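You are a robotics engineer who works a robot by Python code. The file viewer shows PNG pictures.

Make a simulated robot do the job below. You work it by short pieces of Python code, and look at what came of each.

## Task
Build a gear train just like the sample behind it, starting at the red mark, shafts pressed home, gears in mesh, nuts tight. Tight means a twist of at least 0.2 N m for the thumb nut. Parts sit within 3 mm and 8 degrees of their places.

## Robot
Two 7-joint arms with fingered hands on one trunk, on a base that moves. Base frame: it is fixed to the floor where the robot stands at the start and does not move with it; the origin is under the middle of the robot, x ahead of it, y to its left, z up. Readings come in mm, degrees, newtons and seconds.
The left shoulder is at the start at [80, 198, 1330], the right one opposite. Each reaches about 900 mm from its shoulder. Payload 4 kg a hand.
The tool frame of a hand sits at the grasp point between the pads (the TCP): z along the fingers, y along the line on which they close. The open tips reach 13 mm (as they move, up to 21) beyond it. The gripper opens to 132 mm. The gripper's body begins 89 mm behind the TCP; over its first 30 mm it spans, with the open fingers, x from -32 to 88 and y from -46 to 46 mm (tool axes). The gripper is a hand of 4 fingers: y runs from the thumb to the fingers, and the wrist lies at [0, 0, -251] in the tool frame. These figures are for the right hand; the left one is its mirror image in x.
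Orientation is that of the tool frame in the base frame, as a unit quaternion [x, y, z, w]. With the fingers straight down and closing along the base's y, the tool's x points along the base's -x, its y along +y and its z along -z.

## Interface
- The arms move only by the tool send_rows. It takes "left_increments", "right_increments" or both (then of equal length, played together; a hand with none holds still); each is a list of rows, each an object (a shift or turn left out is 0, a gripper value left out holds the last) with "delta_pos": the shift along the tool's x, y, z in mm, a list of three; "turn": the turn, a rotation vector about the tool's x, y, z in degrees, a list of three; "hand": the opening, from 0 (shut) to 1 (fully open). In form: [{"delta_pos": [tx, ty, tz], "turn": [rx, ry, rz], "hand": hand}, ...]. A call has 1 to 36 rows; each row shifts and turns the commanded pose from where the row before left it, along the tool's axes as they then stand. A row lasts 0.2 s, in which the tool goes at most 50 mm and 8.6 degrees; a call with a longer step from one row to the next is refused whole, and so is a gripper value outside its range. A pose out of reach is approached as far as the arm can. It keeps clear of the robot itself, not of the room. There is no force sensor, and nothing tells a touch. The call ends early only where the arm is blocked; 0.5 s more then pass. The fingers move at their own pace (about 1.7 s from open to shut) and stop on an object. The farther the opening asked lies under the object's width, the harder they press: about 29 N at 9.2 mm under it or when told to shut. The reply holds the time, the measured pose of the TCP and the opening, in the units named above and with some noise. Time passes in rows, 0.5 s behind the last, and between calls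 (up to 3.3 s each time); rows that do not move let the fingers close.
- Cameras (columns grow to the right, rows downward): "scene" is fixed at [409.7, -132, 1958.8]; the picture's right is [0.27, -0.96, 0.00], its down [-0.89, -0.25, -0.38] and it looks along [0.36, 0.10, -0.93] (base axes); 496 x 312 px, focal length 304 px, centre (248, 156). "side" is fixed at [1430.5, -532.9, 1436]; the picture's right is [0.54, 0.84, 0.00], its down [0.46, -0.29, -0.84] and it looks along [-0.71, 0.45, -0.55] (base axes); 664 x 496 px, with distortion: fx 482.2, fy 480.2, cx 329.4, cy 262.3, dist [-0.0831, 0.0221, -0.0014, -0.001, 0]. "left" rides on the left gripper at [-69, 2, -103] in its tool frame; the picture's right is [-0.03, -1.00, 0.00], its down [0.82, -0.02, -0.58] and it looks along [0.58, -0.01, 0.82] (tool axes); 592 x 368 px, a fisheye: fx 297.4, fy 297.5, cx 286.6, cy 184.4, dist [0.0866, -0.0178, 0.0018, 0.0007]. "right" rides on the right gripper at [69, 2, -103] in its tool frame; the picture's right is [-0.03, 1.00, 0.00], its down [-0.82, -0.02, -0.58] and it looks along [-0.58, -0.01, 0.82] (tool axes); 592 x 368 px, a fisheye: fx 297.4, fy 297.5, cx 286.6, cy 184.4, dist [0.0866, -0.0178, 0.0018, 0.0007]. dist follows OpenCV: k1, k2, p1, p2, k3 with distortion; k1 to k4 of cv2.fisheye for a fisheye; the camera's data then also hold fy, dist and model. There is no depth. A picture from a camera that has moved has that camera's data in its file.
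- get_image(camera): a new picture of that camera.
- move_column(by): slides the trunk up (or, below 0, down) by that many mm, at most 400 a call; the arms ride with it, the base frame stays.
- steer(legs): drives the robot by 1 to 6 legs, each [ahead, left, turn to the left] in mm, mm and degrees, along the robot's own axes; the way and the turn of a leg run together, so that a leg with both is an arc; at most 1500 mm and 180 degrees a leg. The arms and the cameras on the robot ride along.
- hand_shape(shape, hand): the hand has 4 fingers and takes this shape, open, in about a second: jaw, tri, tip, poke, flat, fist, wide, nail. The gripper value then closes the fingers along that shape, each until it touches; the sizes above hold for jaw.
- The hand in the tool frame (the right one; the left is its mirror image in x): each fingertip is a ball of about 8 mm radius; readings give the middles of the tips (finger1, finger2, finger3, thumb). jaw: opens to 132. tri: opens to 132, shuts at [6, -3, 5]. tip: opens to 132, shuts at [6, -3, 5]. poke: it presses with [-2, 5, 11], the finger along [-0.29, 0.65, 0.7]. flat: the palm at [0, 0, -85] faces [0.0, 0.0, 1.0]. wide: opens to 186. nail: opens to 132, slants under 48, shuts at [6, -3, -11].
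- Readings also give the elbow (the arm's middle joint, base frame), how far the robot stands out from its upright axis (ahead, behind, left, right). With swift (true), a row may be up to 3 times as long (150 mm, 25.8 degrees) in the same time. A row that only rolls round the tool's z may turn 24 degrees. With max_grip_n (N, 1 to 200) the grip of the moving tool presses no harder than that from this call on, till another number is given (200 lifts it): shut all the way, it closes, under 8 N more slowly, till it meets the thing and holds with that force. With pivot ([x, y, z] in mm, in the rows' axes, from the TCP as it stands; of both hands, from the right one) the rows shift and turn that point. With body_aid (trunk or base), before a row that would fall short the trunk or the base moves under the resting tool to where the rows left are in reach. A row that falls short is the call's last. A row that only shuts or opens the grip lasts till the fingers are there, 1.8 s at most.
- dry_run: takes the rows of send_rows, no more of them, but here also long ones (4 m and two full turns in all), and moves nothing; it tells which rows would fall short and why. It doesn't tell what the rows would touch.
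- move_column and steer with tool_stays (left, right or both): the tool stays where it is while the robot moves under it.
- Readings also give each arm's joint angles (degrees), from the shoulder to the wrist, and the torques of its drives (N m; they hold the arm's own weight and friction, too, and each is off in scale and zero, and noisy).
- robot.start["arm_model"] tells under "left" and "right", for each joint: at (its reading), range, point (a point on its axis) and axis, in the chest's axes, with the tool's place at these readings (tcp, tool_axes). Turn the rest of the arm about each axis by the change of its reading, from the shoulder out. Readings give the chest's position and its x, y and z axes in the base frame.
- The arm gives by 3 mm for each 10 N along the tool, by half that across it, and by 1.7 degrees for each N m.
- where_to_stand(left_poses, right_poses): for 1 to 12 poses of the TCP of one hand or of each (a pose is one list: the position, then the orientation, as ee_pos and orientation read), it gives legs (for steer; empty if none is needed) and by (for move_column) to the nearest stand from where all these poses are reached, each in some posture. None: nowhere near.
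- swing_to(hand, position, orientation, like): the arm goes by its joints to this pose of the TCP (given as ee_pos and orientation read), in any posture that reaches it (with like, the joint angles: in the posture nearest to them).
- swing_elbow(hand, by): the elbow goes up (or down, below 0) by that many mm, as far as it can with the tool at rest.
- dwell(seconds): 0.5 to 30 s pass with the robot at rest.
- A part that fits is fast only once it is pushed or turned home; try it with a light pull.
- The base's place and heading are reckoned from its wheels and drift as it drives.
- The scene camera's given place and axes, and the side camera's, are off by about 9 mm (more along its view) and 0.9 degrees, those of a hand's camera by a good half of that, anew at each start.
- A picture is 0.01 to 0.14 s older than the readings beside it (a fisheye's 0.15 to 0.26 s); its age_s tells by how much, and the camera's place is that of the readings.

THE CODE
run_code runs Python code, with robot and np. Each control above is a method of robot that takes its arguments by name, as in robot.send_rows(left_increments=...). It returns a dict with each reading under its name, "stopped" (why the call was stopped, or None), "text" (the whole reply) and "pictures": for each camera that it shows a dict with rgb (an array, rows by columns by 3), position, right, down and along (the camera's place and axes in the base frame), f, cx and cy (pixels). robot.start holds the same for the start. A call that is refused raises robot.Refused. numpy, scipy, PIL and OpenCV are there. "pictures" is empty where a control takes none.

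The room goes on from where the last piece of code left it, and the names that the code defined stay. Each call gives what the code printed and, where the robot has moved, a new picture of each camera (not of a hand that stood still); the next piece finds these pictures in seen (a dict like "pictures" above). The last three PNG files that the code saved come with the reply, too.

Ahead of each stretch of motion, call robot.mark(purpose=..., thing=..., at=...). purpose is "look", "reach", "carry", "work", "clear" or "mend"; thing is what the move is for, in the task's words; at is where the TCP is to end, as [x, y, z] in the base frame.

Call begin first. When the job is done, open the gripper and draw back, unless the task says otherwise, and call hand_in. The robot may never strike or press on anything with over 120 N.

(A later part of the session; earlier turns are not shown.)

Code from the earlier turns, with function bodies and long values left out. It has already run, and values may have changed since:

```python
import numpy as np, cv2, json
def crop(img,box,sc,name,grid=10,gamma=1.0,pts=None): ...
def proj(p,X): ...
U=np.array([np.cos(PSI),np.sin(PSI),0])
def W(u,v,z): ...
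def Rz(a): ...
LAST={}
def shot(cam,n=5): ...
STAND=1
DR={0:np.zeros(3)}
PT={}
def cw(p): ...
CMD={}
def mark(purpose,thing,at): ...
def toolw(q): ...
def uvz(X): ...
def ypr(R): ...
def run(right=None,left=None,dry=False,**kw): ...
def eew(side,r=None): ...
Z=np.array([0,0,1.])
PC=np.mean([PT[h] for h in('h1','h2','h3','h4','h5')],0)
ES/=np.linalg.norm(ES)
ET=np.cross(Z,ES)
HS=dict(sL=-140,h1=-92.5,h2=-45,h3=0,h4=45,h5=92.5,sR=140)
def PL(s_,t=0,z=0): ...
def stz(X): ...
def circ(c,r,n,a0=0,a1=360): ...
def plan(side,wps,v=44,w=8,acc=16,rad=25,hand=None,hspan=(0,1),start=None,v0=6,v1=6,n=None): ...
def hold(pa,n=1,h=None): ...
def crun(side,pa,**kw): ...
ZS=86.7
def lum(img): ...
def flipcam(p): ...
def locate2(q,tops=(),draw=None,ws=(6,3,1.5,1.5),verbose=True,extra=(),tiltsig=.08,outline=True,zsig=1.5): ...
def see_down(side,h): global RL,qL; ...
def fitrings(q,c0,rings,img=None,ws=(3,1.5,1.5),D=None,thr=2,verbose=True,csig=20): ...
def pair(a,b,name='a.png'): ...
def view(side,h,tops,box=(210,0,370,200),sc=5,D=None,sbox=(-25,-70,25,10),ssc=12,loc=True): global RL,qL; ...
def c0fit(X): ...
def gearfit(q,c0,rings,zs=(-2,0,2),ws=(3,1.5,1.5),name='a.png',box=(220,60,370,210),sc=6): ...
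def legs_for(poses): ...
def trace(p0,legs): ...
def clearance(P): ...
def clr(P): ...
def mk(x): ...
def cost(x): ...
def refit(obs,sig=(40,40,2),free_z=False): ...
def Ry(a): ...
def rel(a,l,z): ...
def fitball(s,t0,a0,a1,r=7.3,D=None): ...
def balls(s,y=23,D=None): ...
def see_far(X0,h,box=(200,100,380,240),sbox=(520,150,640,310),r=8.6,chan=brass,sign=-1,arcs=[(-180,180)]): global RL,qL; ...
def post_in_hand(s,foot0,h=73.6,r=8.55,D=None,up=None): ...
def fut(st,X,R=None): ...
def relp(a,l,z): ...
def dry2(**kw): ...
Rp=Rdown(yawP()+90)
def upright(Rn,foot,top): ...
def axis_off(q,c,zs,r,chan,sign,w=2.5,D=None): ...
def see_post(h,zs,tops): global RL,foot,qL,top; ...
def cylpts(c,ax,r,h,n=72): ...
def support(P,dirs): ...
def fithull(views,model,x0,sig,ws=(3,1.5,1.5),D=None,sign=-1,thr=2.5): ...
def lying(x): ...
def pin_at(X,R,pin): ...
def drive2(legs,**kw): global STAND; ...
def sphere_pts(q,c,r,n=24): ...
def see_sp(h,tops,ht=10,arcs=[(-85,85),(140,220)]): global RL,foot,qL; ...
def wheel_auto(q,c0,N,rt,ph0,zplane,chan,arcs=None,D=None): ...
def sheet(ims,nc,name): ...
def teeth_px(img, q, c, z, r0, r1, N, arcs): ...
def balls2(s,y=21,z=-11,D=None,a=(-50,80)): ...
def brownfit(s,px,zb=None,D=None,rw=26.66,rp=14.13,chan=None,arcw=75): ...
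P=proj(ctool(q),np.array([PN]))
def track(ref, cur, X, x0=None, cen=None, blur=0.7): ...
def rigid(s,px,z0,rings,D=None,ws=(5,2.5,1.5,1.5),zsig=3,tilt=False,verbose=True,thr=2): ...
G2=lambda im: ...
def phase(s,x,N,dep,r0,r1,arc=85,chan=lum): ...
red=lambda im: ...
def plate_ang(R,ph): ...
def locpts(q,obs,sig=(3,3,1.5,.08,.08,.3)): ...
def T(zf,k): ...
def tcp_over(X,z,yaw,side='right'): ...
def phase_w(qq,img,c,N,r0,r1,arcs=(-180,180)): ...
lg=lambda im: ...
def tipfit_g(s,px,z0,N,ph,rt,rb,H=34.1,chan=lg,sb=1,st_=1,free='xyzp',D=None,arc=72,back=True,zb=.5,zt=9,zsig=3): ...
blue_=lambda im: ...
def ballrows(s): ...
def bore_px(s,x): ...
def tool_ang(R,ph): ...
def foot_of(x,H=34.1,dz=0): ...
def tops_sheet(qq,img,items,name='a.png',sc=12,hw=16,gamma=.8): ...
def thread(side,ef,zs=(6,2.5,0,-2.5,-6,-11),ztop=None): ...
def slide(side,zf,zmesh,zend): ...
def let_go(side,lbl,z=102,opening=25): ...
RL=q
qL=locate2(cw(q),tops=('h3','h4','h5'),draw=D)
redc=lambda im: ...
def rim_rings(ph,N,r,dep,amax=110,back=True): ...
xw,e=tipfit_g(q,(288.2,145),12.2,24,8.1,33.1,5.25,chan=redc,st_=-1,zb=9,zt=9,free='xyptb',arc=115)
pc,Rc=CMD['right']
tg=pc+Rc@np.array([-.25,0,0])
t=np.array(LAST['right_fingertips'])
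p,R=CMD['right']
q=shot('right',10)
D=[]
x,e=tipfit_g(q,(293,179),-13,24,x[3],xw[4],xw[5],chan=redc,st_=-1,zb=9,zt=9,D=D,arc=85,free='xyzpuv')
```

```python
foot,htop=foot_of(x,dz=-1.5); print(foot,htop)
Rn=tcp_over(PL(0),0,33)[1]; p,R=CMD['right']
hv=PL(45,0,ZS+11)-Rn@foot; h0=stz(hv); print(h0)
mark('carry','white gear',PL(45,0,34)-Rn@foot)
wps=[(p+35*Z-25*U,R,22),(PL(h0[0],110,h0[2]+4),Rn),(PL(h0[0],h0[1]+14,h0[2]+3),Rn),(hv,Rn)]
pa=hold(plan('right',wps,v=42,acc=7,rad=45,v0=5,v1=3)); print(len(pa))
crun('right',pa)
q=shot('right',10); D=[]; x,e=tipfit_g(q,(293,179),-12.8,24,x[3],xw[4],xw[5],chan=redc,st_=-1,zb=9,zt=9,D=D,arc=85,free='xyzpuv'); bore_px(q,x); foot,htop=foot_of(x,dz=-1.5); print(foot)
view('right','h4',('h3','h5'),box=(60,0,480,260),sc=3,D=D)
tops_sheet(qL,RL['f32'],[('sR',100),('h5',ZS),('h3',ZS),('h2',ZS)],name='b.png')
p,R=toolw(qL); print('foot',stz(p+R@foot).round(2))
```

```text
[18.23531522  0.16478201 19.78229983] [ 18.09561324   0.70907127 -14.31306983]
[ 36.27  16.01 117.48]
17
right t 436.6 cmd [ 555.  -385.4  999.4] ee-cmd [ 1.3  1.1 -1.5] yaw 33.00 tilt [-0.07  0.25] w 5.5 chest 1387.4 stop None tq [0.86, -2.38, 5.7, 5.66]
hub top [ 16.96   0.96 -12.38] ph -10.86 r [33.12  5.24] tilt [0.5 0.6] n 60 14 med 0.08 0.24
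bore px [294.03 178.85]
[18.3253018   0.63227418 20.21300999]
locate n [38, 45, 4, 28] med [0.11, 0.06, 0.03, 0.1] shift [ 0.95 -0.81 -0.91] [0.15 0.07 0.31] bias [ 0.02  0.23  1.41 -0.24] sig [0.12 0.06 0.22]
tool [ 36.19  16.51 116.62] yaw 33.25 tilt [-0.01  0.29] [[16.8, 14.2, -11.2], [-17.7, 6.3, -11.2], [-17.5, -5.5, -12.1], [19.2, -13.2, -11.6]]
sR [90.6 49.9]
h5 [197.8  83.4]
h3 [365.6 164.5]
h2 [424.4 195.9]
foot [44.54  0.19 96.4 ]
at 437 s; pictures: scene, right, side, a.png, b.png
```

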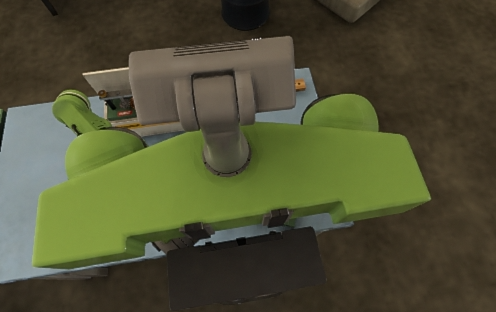

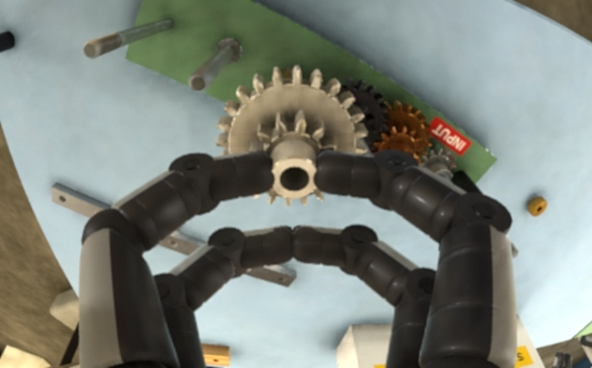

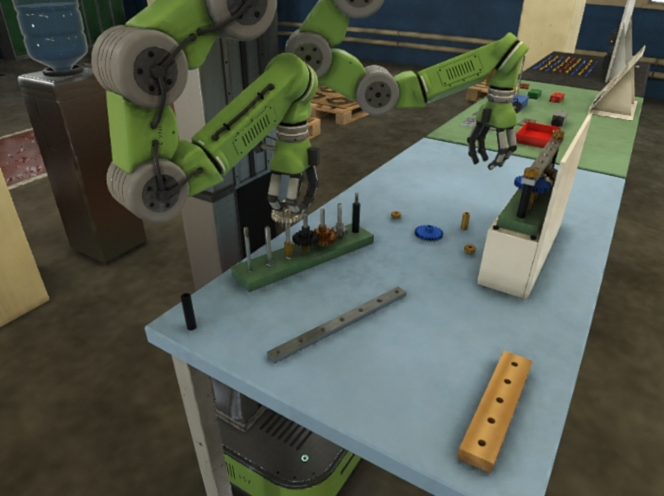

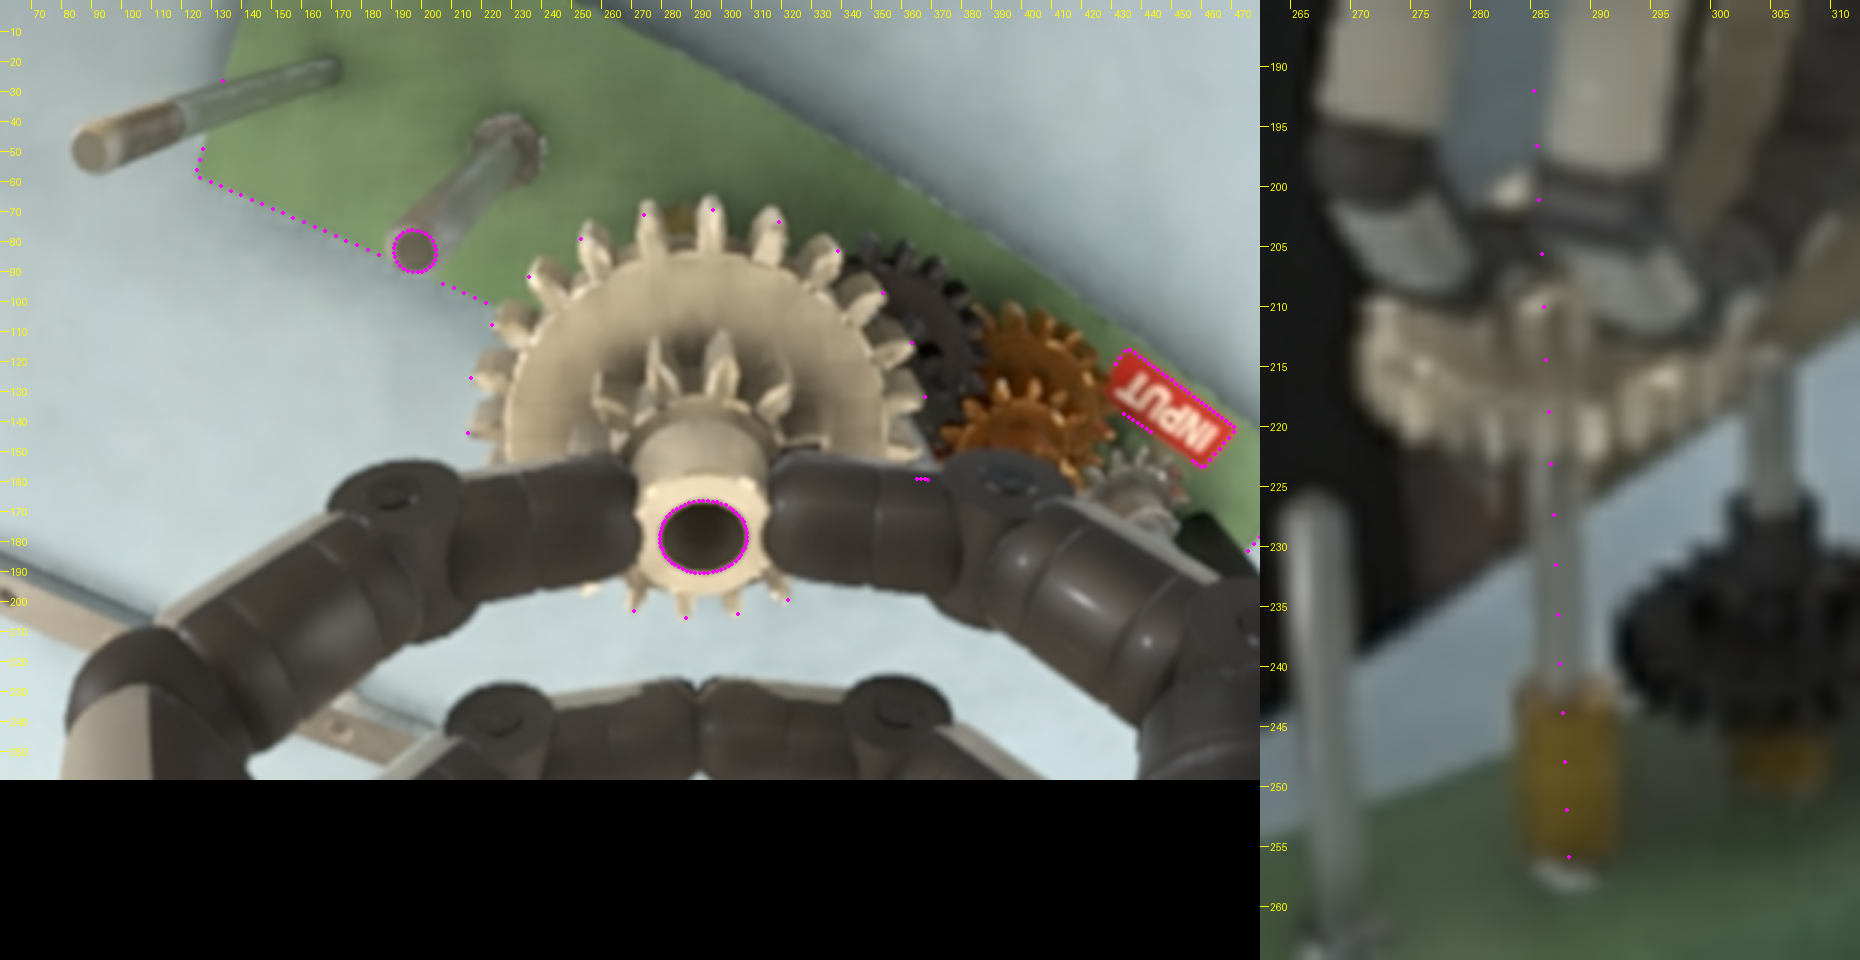

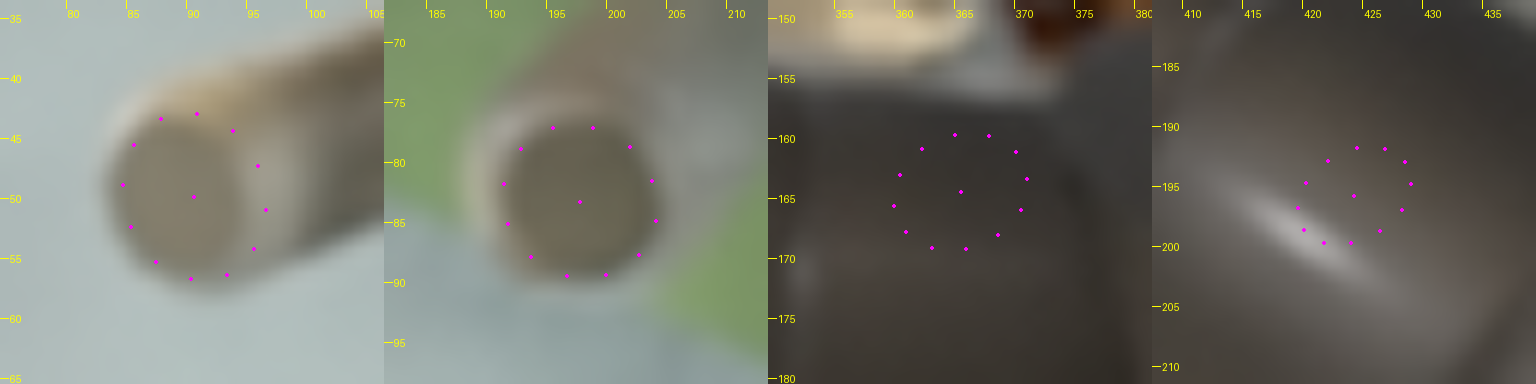

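```python
p,R=toolw(qL); ef=stz(p+R@foot)-[45,0,0]
pc,Rc=CMD['right']; Rn=Rz(-1.2)@Rc; CMDold=CMD['right']
pa=[(pc+Rc@foot-Rn@foot-ef[0]*ES-ef[1]*ET+(ZS+zf-ef[2])*Z,Rn,None) for zf in (6,2.5,0,-2.5,-6,-11)]
crun('right',pa)
see_down('right','h4')
```

```text
right t 438.0 cmd [ 554.7 -386.2  978.7] ee-cmd [ 2.4  0.2 -1.6] yaw 32.06 tilt [-0.09  0.13] w 5.5 chest 1388.1 stop None tq [0.91, -2.82, 5.71, 6.56]
[[16.8, 14.2, -11.2], [-17.7, 6.3, -11.2], [-17.5, -5.5, -12.1], [19.2, -13.2, -11.6]]
at 438 s; pictures: scene, right, side, a.png
```

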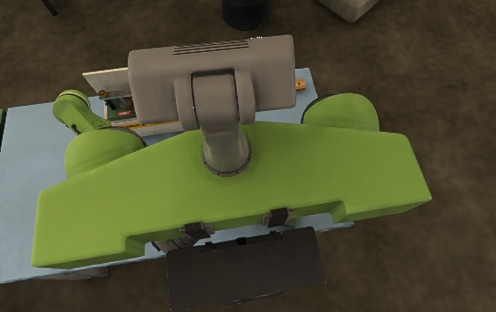

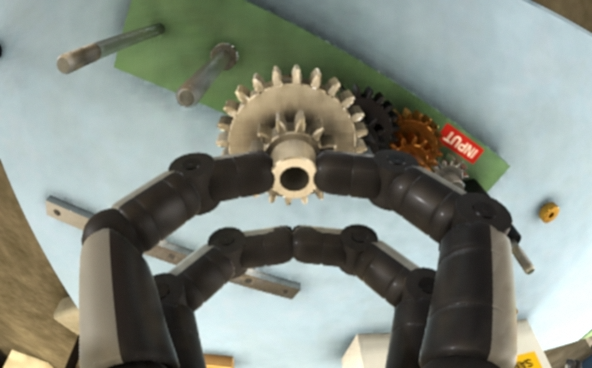

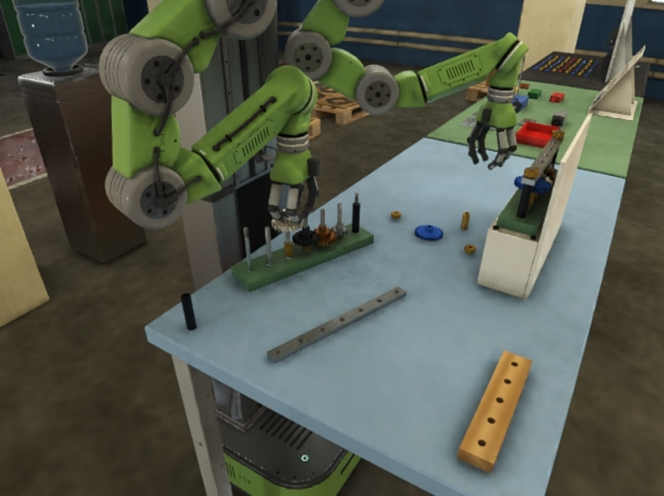

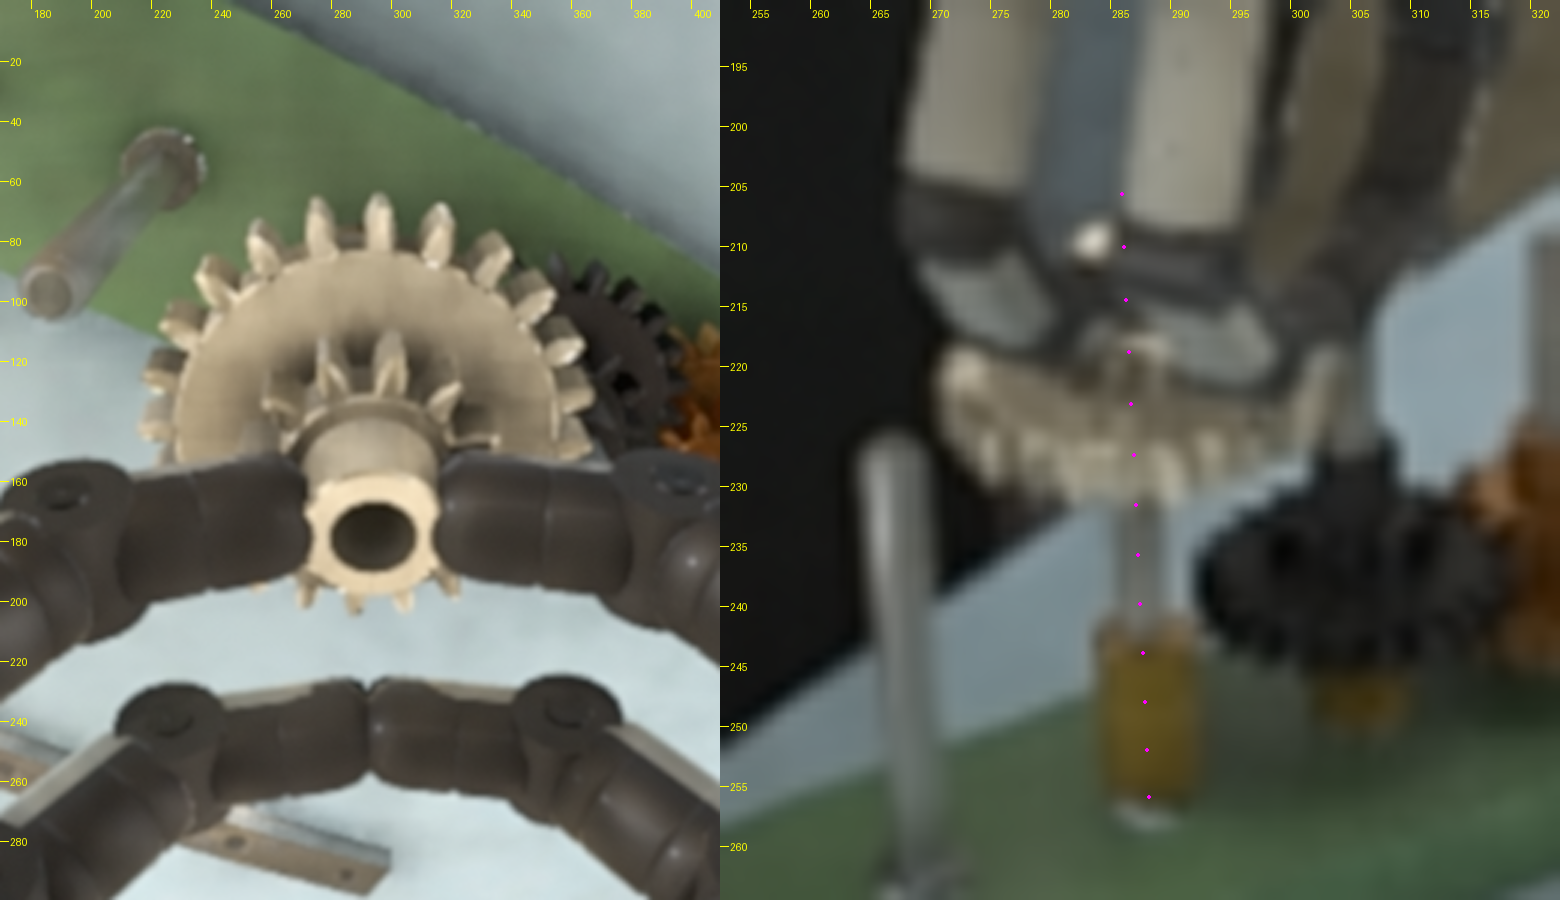

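```python
pc,Rc=CMD['right']; p1=pc+Rc@np.array([.4,0,0]); zf=ZS-11
crun('right',plan('right',[(p1-(zf-46.5)*Z,Rc,11),(p1-(zf-36)*Z,Rc,3.5)],v0=5,v1=3,rad=1))
see_down('right','h4')
```

```text
right t 439.7 cmd [ 554.3 -386.2  939. ] ee-cmd [ 1.7 -0.  -2.7] yaw 32.06 tilt [-0.18  0.27] w 5.2 chest 1392.0 stop None tq [0.58, -2.64, 4.4, 6.76]
[[16.8, 14.2, -11.2], [-17.7, 6.3, -11.2], [-17.5, -5.5, -12.1], [19.2, -13.2, -11.6]]
at 440 s; pictures: scene, right, side, a.png
```

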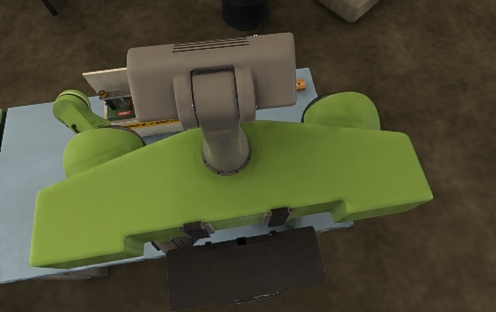

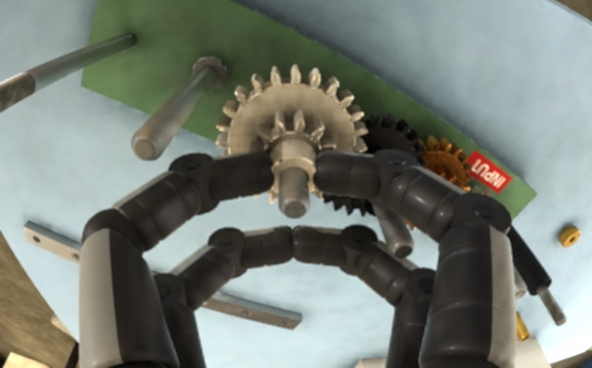

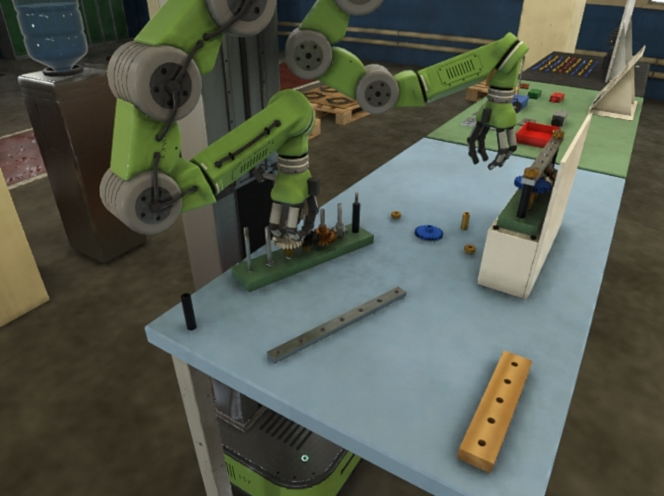

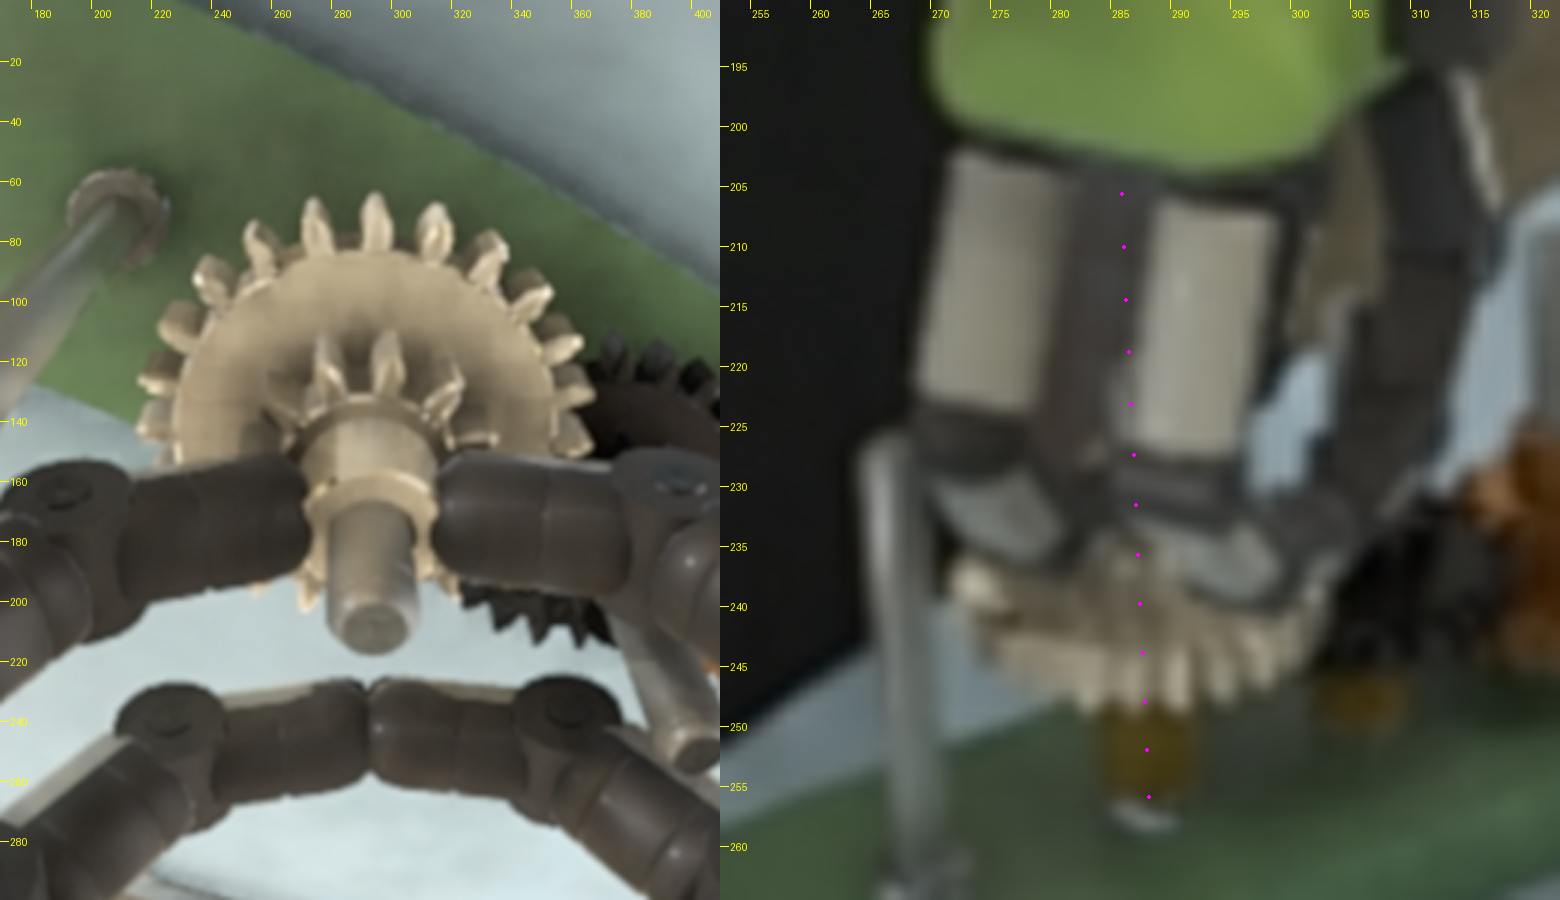

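```python
let_go('right','white gear',opening=22)
q=shot('right',12); RL=q; D=[]; qL=locate2(cw(q),tops=('h4','h5'),draw=D); pt,Rt=toolw(qL); print(stz(pt))
crop(q['f32'],(200,30,440,170),6,'a.png',gamma=.7,pts=list(proj(qL,circ(PL(45,0,44),26.9,40)[0]))+list(proj(qL,circ(PL(45,0,55.3),11.9,24)[0])))
S=shot('side',10); c=proj(cw(S),PL(20))[0]; crop(S['f32'],(c[0]-45,c[1]-55,c[0]+55,c[1]+15),12,'b.png',grid=5,gamma=.7,pts=proj(cw(S),np.array([PL(45,0,z) for z in (34,44,55.3,68.1,86.7)])))
print('white pinion',[phase_w(qL,lum(q['f32']),PL(45,0,z),12,13,16.5,(-130,20)) for z in (53,54.5)])
```

```text
right t 441.7 cmd [ 554.3 -386.2  983.9] ee-cmd [ 3.7  1.  -1.5] yaw 32.06 tilt [-0.18  0.27] w 22.1 chest 1392.0 stop None tq [0.67, -2.91, 5.08, 5.72]
locate n [39, 41, 28, 28] med [0.08, 0.06, 0.2, 0.34] shift [ 0.78 -0.47 -4.75] [ 0.19 -0.01  0.24] bias [ 0.1   0.2   0.28 -0.11] sig [0.07 0.04 0.12]
[36.31 16.34 96.09]
white pinion [-13.43, -13.5]
at 442 s; pictures: scene, right, side, a.png, b.png
```

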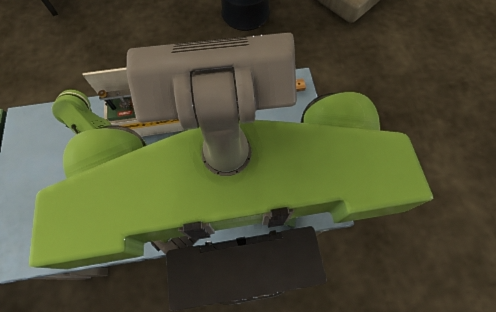

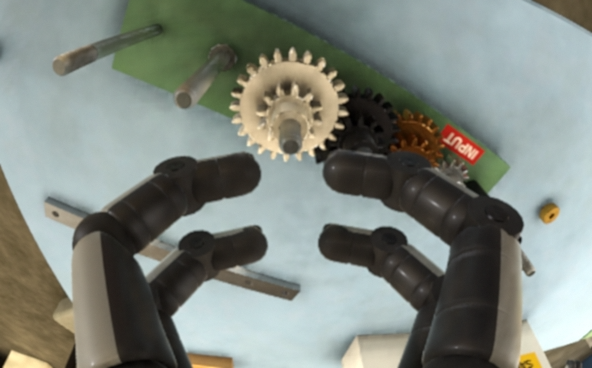

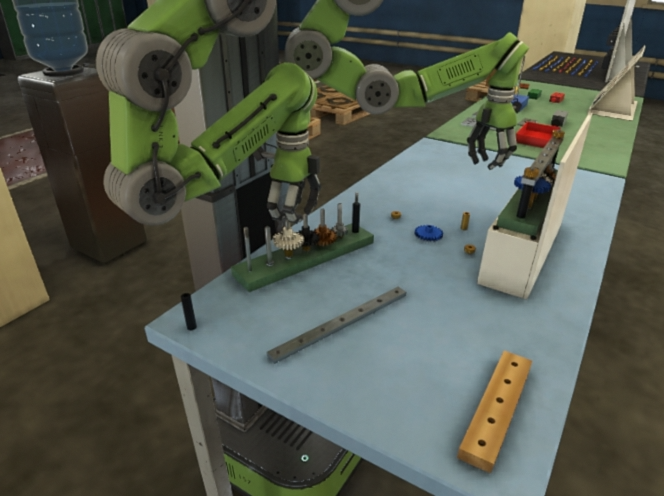

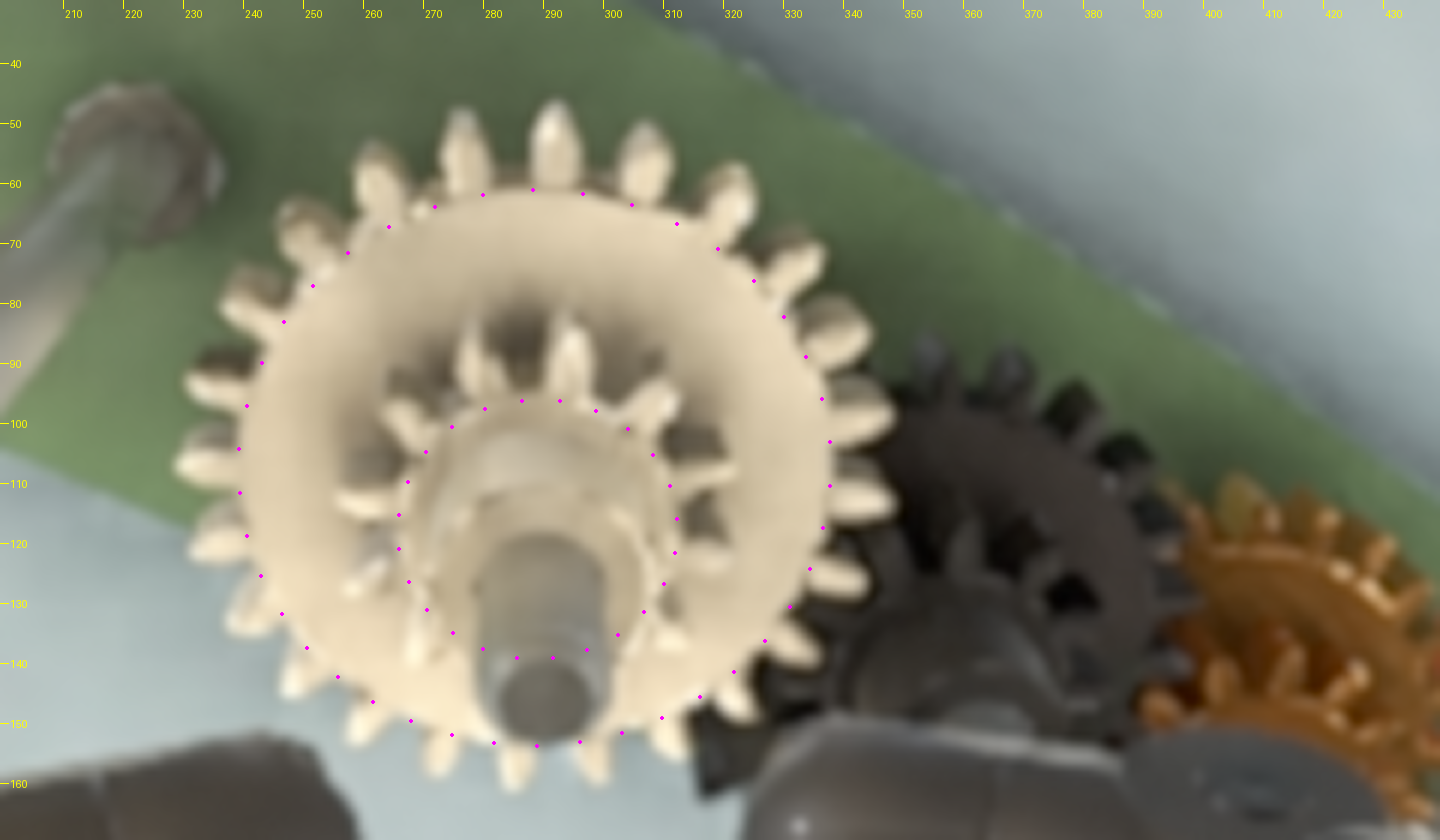

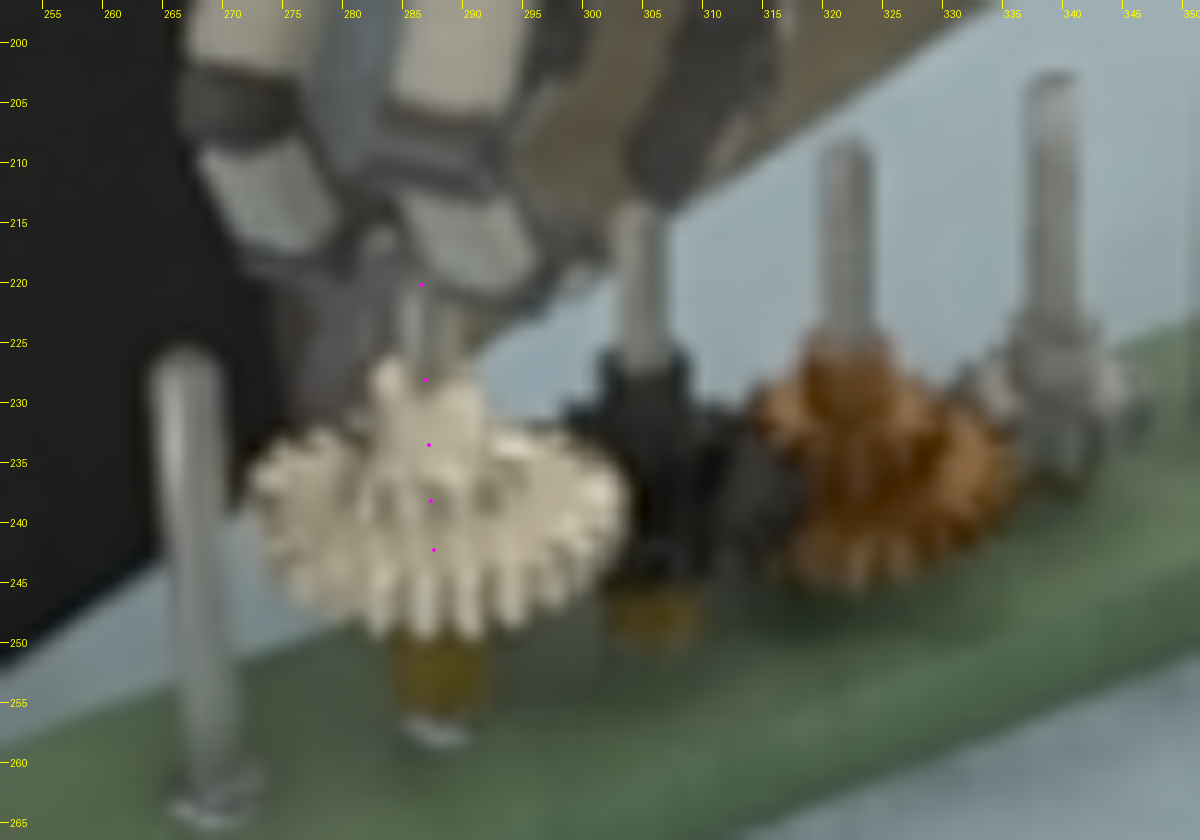

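```python
x_,y_,h_=LAST['robot x, y, heading']; b=uvz(np.r_[x_+DR[STAND][0],y_+DR[STAND][1],0]); BT=(b[0],b[1],h_+DR[STAND][2]-25.3); print(BT,{h:uvz(PL(HS[h]))[:2] for h in HS})
print([ (j['range']) for j in robot.start['arm_model']['right']['joints']] if 'joints' in robot.start['arm_model']['right'] else robot.start['arm_model']['right'])
print({k:uvz(v) for k,v in PT.items()})
def RY(yaw): return Rz(yaw-93.82)@Rp
def ov(X,z,yaw,px=18.45): R=RY(yaw); return np.r_[X[:2],z]-R@np.array([px,0,0]),R
BARC=.5*(PT['bar1']+PT['bar5']); PZ=PC[2]
def test(st,seq):
    return dry2(right=[fut(st,*w) for w in seq])
for st in [(250,-200,0),(250,-260,0),(200,-230,0),(300,-200,0),(200,-300,0)]:
    print(st)
    mid=(W(650,-300,1010),RY(60))
    for nm,seq in (('sp40 far',[mid,ov(PT['sp40'],930,93.8,-18),ov(PT['sp40'],885,93.8,-18),ov(PT['sp40'],960,93.8,-18),ov(PL(92.5),PZ+125,93.8,-18),ov(PL(92.5),PZ+27,93.8,-18)]),
                   ('sp40 near',[(mid[0],RY(-20)),ov(PT['sp40'],930,-86.2),ov(PT['sp40'],885,-86.2),ov(PT['sp40'],960,-86.2),ov(PL(92.5),PZ+125,-86.2),ov(PL(92.5),PZ+27,-86.2)]),
                   ('blue',[mid,ov(PT['blue'],900,27.8),ov(PT['blue'],868,27.8),ov(PT['blue'],960,27.8),ov(PL(92.5),PZ+115,27.8),ov(PL(92.5),PZ+53,27.8)]),
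                   ('post',[mid,ov(PL(92.5),PZ+110,60),ov(PT['post1'],960,93.8,-18),ov(PT['post1'],915,93.8,-18),ov(PT['post1'],1050,93.8,-18),ov(PL(140),PZ+170,93.8,-18),ov(PL(140),PZ+55,93.8,-18)]),
                   ('bar',[mid,ov(BARC,900,95,0),ov(BARC,858,95,0),ov(BARC,990,95,0),ov(PL(0),PZ+115,93.8,0),ov(PL(0),PZ+72,93.8,0)])):
        print('  ',nm,test(st,seq)[:200])
```

```text
(np.float64(449.1), np.float64(-301.7), np.float64(-0.40875080075301184)) {'sL': array([ 604.6, -215.5]), 'h1': array([ 587.2, -259.7]), 'h2': array([ 569.8, -303.9]), 'h3': array([ 553.4, -345.8]), 'h4': array([ 536.9, -387.7]), 'h5': array([ 519.5, -431.9]), 'sR': array([ 502.2, -476.1])}
{'at': [-1.49, -62.96, 94.97, 85.37, 108.29, 161.22, 19.79], 'range': [[-107.0, 107.0], [-66.0, 124.0], [-26.0, 95.0], [2.0, 147.0], [-164.0, 164.0], [-164.0, 164.0], [-172.0, 172.0]], 'point': [[78.9, -197.4, 100.3], [79.0, -197.4, 0.2], [-70.5, -201.3, -76.2], [49.1, -198.2, -199.5], [152.4, -195.5, -186.5], [336.5, -190.7, -90.9], [336.5, -190.7, -160.9]], 'axis': [[0.0007, -0.0001, -1.0], [0.0259, -0.9997, 0.0001], [0.0259, -0.9997, 0.0001], [0.0259, -0.9997, 0.0001], [0.8873, 0.0231, 0.4606], [0.8153, 0.293, -0.4994], [0.0009, -0.0001, -1.0]], 'slides': [False, False, False, False, False, False, False], 'tcp': [336.7, -190.8, -342.3], 'tool_axes': [[-1.0, 0.0001, -0.0009], [0.0001, 1.0, -0.0001], [0.0009, -0.0001, -1.0]]}
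{'h1': array([ 582.7, -258.2,  881.9]), 'h2': array([ 566.1, -302.7,  881.9]), 'h3': array([ 550.2, -344.9,  881.8]), 'h4': array([ 534.6, -386.9,  881.9]), 'h5': array([ 517.9, -431.5,  881.9]), 'sLb': array([ 599. , -213.3,  882.5]), 'sLt': array([ 599.4, -214.1,  981.7]), 'sRb': array([ 502. , -476.5,  882.9]), 'sRt': array([ 501.7, -476.2,  981.9]), 'cFL': array([ 643.1, -203.3,  881.8]), 'cFR': array([ 527.8, -512.1,  881.9]), 'cNR': array([ 457.9, -485.1,  881.9]), 'cNL': array([ 572.9, -177. ,  881.9]), 'post1': array([ 509.3, -652.8,  933.7]), 'blue': array([744.3, -98.8, 882.3]), 'brown': array([ 806.6, -269.6,  859.9]), 'white': array([ 921.2, -395. ,  894. ]), 'black': array([1052. , -316.9,  895.2]), 'grey': array([ 932.3, -620.5,  881.9]), 'sp40': array([808.6, -21.6, 902.5]), 'sp30': array([ 717.6, -268.1,  891.9]), 'sp20': array([ 840.8, -361.3,  881.4]), 'sp10': array([ 932.3, -312.4,  869.9]), 'nutA': array([ 854.6, -124.9,  874. ]), 'nutB': array([639.5, -60. , 873.5]), 'bar1': array([ 782.1, -366.6,  870.2]), 'bar2': array([ 765.6, -411.2,  870.3]), 'sh1': array([1035.5, -463. ,  969.1]), 'sh2': array([1034.9, -506.5,  969.9]), 'sh3': array([1035. , -550.5,  969.5]), 'sh4': array([1034.5, -595. ,  969.7]), 'sh5': array([1034.4, -638.3,  969.2]), 'sh5c': array([1035.3, -638.4,  883.9]), 'rkNL': array([1059. , -439.5,  882.2]), 'rkFR': array([1059.5, -661.3,  881.3]), 'SnutR': array([ 955.1, -197.9, 1110.4]), 'SnutL': array([ 959.7,   80.7, 1110. ]), 'wallR': array([1008.3, -241.8, 1148.5]), 'wallL': array([1012.9,  125. , 1150. ]), 'boxNR': array([ 909.1, -239.4,  861.3]), 'screwNR': array([ 920. , -230.8,  993.6]), 'screwFR': array([ 991. , -232.1,  993.7]), 'bar3': array([ 749.1, -455.9,  870.5]), 'bar4': array([ 733.4, -497.8,  870.9]), 'bar5': array([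 717.7, -539.7,  871.5]), 'sp10b': array([1096. , -324.5,  868.9]), 'post2': array([1044. ,  -80. ,  933.9])}
(250, -200, 0)
   sp40 far right hand would fall short: row 5, 6 (row 5: the arm would meet the robot's body; short by 38.0 mm and 0.0 degrees; another posture of the arm reaches the last pose; with body_aid the robot looks for
   sp40 near right hand would fall short: row 2, 3, 4, 5, 6 (row 2: joint 7 at its end (1 is at the shoulder); short by 63.0 mm and 13.0 degrees; another posture of the arm reaches the last pose; with body_aid the
   blue right hand would fall short: row 5, 6 (row 5: the arm would meet the robot's body; short by 15.0 mm and 0.0 degrees; another posture of the arm reaches the last pose; with body_aid the robot looks for
   post right hand would fall short: row 2, 3, 4, 5, 6, 7 (row 2: the arm would meet the robot's body; short by 5.0 mm and 0.0 degrees; another posture of the arm reaches the last pose; with body_aid the robo
   bar every row is in reach
(250, -260, 0)
   sp40 far right hand would fall short: row 2, 3, 4 (row 2: the arm is stretched; short by 21.0 mm and 2.0 degrees; another posture of the arm reaches the last pose; with body_aid the robot looks for a place fro
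   sp40 near right hand would fall short: row 2, 3, 4, 5 (row 2: joint 7 at its end (1 is at the shoulder); short by 89.0 mm and 19.0 degrees; another posture of the arm reaches the last pose; with body_aid the ro
   blue every row is in reach
   post right hand would fall short: row 3, 4, 5, 6, 7 (row 3: the arm would meet the robot's body; short by 196.0 mm and 27.0 degrees; no clear posture reaches the last pose from here; it does with the base 
   bar every row is in reach
(200, -230, 0)
   sp40 far right hand would fall short: row 2, 3, 4 (row 2: the arm is stretched; short by 42.0 mm and 5.0 degrees; another posture of the arm reaches the last pose; with body_aid the robot looks for a place fro
   sp40 near right hand would fall short: row 2, 3, 4, 5 (row 2: joint 7 at its end (1 is at the shoulder); short by 88.0 mm and 19.0 degrees; another posture of the arm reaches the last pose; with body_aid the ro
   blue every row is in reach
   post right hand would fall short: row 3, 4, 5, 6, 7 (row 3: the arm would meet the robot's body; short by 221.0 mm and 29.0 degrees; another posture of the arm reaches the last pose; with body_aid the robo
   bar every row is in reach
(300, -200, 0)
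   sp40 far right hand would fall short: row 5, 6 (row 5: the arm would meet the robot's body; short by 44.0 mm and 0.0 degrees; no clear posture reaches the last pose from here; it does with the base 71.0 mm ahe
   sp40 near right hand would fall short: row 2, 3, 4, 5, 6 (row 2: joint 7 at its end (1 is at the shoulder); short by 54.0 mm and 11.0 degrees; no clear posture reaches the last pose from here; it does with the 
   blue right hand would fall short: row 5, 6 (row 5: the arm would meet the robot's body; short by 21.0 mm and 0.0 degrees; no clear posture reaches the last pose from here; it does with the base 0.0 mm ahea
   post right hand would fall short: row 2, 3, 4, 5, 6, 7 (row 2: the arm would meet the robot's body; short by 12.0 mm and 0.0 degrees; no clear posture reaches the last pose from here; it does with the base
   bar every row is in reach
(200, -300, 0)
   sp40 far right hand would fall short: row 2, 3, 4, 5 (row 2: the arm is stretched; short by 85.0 mm and 9.0 degrees; another posture of the arm reaches the last pose; with body_aid the robot looks for a place 
   sp40 near right hand would fall short: row 2, 3, 4, 5 (row 2: joint 7 at its end (1 is at the shoulder); short by 117.0 mm and 25.0 degrees; another posture of the arm reaches the last pose; with body_aid the r
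   blue right hand would fall short: row 2, 3, 4 (row 2: the arm is stretched; short by 27.0 mm and 3.0 degrees; another posture of the arm reaches the last pose; with body_aid the robot looks for a place fro
   post right hand would fall short: row 3, 4, 5, 6 (row 3: the arm would meet the robot's body; short by 151.0 mm and 20.0 degrees; another posture of the arm reaches the last pose; with body_aid the robot l
   bar every row is in reach
at 442 s; pictures: scene, side
```

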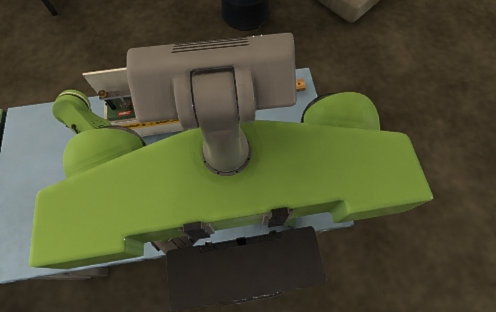

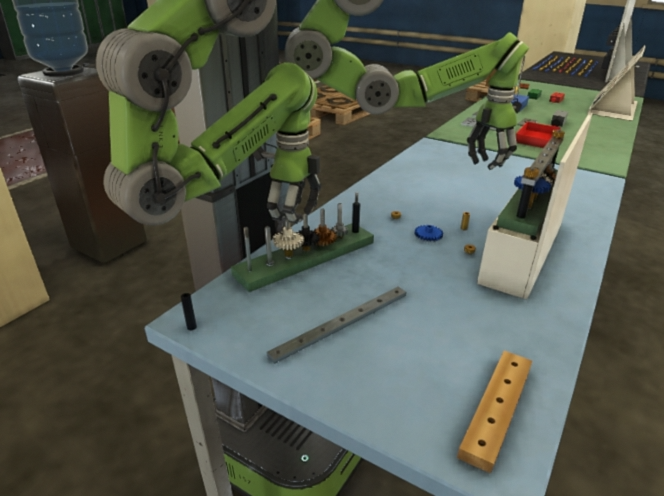

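```python
def t2(st,side,seq):
    t=dry2(**{side:[fut(st,*w) for w in seq]})
    if t.startswith('every'): return 'ok'
    m=re.search(r'\(row (\d+): (.*?); short by ([\d.]+)',t); return 'r%s %s %s'%(m.group(1),m.group(2)[-14:],m.group(3))
import re
pl,Rl=eew('left'); print(uvz(pl),ypr(Rl),uvz(eew('right')[0]))
def seqs(yb=159.8):
    midL=(W(640,-150,1010),RY(93.8)); midR=(W(620,-450,1010),RY(60))
    return [('sp40','left',[ov(PT['sp40'],930,93.8,-18),ov(PT['sp40'],890,93.8,-18),ov(PT['sp40'],960,93.8,-18),midL,ov(PL(92.5),PZ+140,93.8,-18),ov(PL(92.5),PZ+43,93.8,-18)]),
      ('blueL','left',[midL,ov(PT['blue'],900,yb,-18),ov(PT['blue'],868,yb,-18),ov(PT['blue'],960,yb,-18),ov(PL(92.5),PZ+115,yb,-18),ov(PL(92.5),PZ+53,yb,-18)]),
      ('blueL2','left',[midL,ov(PT['blue'],900,27.8,-18),ov(PT['blue'],868,27.8,-18),ov(PT['blue'],960,27.8,-18),ov(PL(92.5),PZ+115,27.8,-18),ov(PL(92.5),PZ+53,27.8,-18)]),
      ('post','right',[midR,ov(PT['post1'],960,93.8,-18),ov(PT['post1'],915,93.8,-18),ov(PT['post1'],1050,93.8,-18),ov(PL(140),PZ+170,93.8,-18),ov(PL(140),PZ+55,93.8,-18)]),
      ('bar','right',[midR,ov(BARC,900,95,0),ov(BARC,858,95,0),ov(BARC,990,95,0),ov(PL(0),PZ+115,93.8,0),ov(PL(0),PZ+72,93.8,0)])]
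for st in [(200,-310,0),(200,-350,0),(200,-390,0),(160,-350,0),(160,-390,0),(220,-300,-10),(220,-340,-10),(190,-300,-10),(220,-280,-20),(220,-240,-20),(250,-300,-20)]:
    print(st,[(nm,t2(st,sd,sq)) for nm,sd,sq in seqs()])
```

```text
[ 814.    93.9 1005.7] yaw 92.32 tilt [-0.11 -0.04] [ 557.9 -385.2  982.4]
(200, -310, 0) [('sp40', 'ok'), ('blueL', 'ok'), ('blueL2', 'ok'), ('post', "r2 e robot's body 149.0"), ('bar', 'ok')]
(200, -350, 0) [('sp40', 'ok'), ('blueL', 'ok'), ('blueL2', 'ok'), ('post', "r2 e robot's body 107.0"), ('bar', 'ok')]
(200, -390, 0) [('sp40', 'ok'), ('blueL', 'ok'), ('blueL2', 'ok'), ('post', "r2 e robot's body 65.0"), ('bar', 'ok')]
(160, -350, 0) [('sp40', 'ok'), ('blueL', 'ok'), ('blueL2', 'ok'), ('post', "r2 e robot's body 99.0"), ('bar', 'ok')]
(160, -390, 0) [('sp40', 'ok'), ('blueL', 'ok'), ('blueL2', 'ok'), ('post', "r2 e robot's body 57.0"), ('bar', 'ok')]
(220, -300, -10) [('sp40', 'ok'), ('blueL', "r1 e robot's body 38.0"), ('blueL2', "r1 e robot's body 38.0"), ('post', "r2 e robot's body 91.0"), ('bar', 'ok')]
(220, -340, -10) [('sp40', "r4 e robot's body 9.0"), ('blueL', "r1 e robot's body 10.0"), ('blueL2', "r1 e robot's body 10.0"), ('post', "r2 e robot's body 53.0"), ('bar', 'ok')]
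(190, -300, -10) [('sp40', 'ok'), ('blueL', 'ok'), ('blueL2', 'ok'), ('post', "r2 e robot's body 80.0"), ('bar', 'ok')]
(220, -280, -20) [('sp40', "r4 e robot's body 30.0"), ('blueL', "r1 e robot's body 51.0"), ('blueL2', "r1 e robot's body 51.0"), ('post', "r2 e robot's body 33.0"), ('bar', 'ok')]
(220, -240, -20) [('sp40', "r4 e robot's body 29.0"), ('blueL', "r1 e robot's body 75.0"), ('blueL2', "r1 e robot's body 75.0"), ('post', "r5 e robot's body 147.0"), ('bar', 'ok')]
(250, -300, -20) [('sp40', "r4 e robot's body 61.0"), ('blueL', "r1 e robot's body 77.0"), ('blueL2', "r1 e robot's body 77.0"), ('post', "r2 e robot's body 32.0"), ('bar', 'ok')]
at 442 s; pictures: scene, side
```

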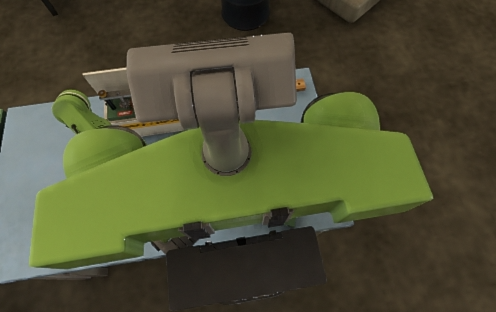

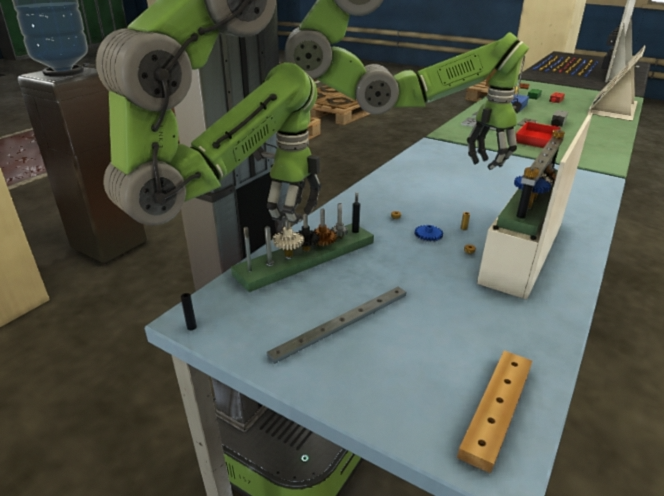

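```python
def legclear(st):
    d=Rz(-st[2])@np.array([475-st[0],-658-st[1],0]); return round(float(np.hypot(max(abs(d[0])-275,0),max(abs(d[1])-275,0))-25))
def seqs2():
    s_=seqs(); midL=(W(640,-300,1010),RY(93.8))
    return [s_[0],s_[1],s_[3],s_[4],('postL','left',[midL,ov(PT['post1'],960,93.8,-18),ov(PT['post1'],925,93.8,-18),ov(PT['post1'],1060,93.8,-18),ov(PL(140),PZ+185,93.8,-18),ov(PL(140),PZ+70,93.8,-18)])]
for st in [(200,-310,0),(200,-350,0),(150,-350,0),(150,-300,0),(100,-350,0),(100,-400,0),(60,-400,0),(100,-450,0),(130,-460,0),(150,-380,-10),(120,-380,-10),(150,-340,-15),(150,-330,-20),(180,-330,-22),(120,-300,-20)]:
    print(st,legclear(st),[(nm,t2(st,sd,sq)) for nm,sd,sq in seqs2()])
```

```text
(200, -310, 0) 48 [('sp40', 'ok'), ('blueL', 'ok'), ('post', "r2 e robot's body 149.0"), ('bar', 'ok'), ('postL', 'r2  the other arm 56.0')]
(200, -350, 0) 8 [('sp40', 'ok'), ('blueL', 'ok'), ('post', "r2 e robot's body 107.0"), ('bar', 'ok'), ('postL', 'r2  the other arm 24.0')]
(150, -350, 0) 35 [('sp40', 'ok'), ('blueL', 'ok'), ('post', "r2 e robot's body 97.0"), ('bar', 'ok'), ('postL', 'ok')]
(150, -300, 0) 72 [('sp40', 'ok'), ('blueL', 'ok'), ('post', "r4 e robot's body 44.0"), ('bar', 'ok'), ('postL', 'r2 m is stretched 13.0')]
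(100, -350, 0) 80 [('sp40', 'r1 m is stretched 22.0'), ('blueL', 'ok'), ('post', "r5 e robot's body 130.0"), ('bar', 'ok'), ('postL', 'ok')]
(100, -400, 0) 75 [('sp40', 'r1 m is stretched 32.0'), ('blueL', 'ok'), ('post', "r4 e robot's body 21.0"), ('bar', 'r3 m is stretched 15.0'), ('postL', 'ok')]
(60, -400, 0) 115 [('sp40', 'r1 m is stretched 72.0'), ('blueL', 'r2 m is stretched 22.0'), ('post', 'ok'), ('bar', 'r2 m is stretched 30.0'), ('postL', 'ok')]
(100, -450, 0) 75 [('sp40', 'r1 m is stretched 46.0'), ('blueL', 'r3 m is stretched 11.0'), ('post', 'ok'), ('bar', 'r2 m is stretched 5.0'), ('postL', 'ok')]
(130, -460, 0) 45 [('sp40', 'r1 m is stretched 22.0'), ('blueL', 'ok'), ('post', 'ok'), ('bar', 'ok'), ('postL', 'ok')]
(150, -380, -10) 68 [('sp40', 'ok'), ('blueL', 'ok'), ('post', 'ok'), ('bar', 'ok'), ('postL', 'ok')]
(120, -380, -10) 98 [('sp40', 'ok'), ('blueL', 'ok'), ('post', 'ok'), ('bar', 'r3 m is stretched 43.0'), ('postL', 'ok')]
(150, -340, -15) 96 [('sp40', 'ok'), ('blueL', 'ok'), ('post', 'ok'), ('bar', 'ok'), ('postL', 'ok')]
(150, -330, -20) 118 [('sp40', 'ok'), ('blueL', 'ok'), ('post', 'ok'), ('bar', 'r3 m is stretched 40.0'), ('postL', 'ok')]
(180, -330, -22) 96 [('sp40', "r5 e robot's body 300.0"), ('blueL', 'ok'), ('post', 'ok'), ('bar', 'ok'), ('postL', 'r5  the shoulder) 9.0')]
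(120, -300, -20) 156 [('sp40', 'ok'), ('blueL', 'ok'), ('post', 'ok'), ('bar', 'r2 m is stretched 27.0'), ('postL', 'ok')]
at 442 s; pictures: scene, side
```

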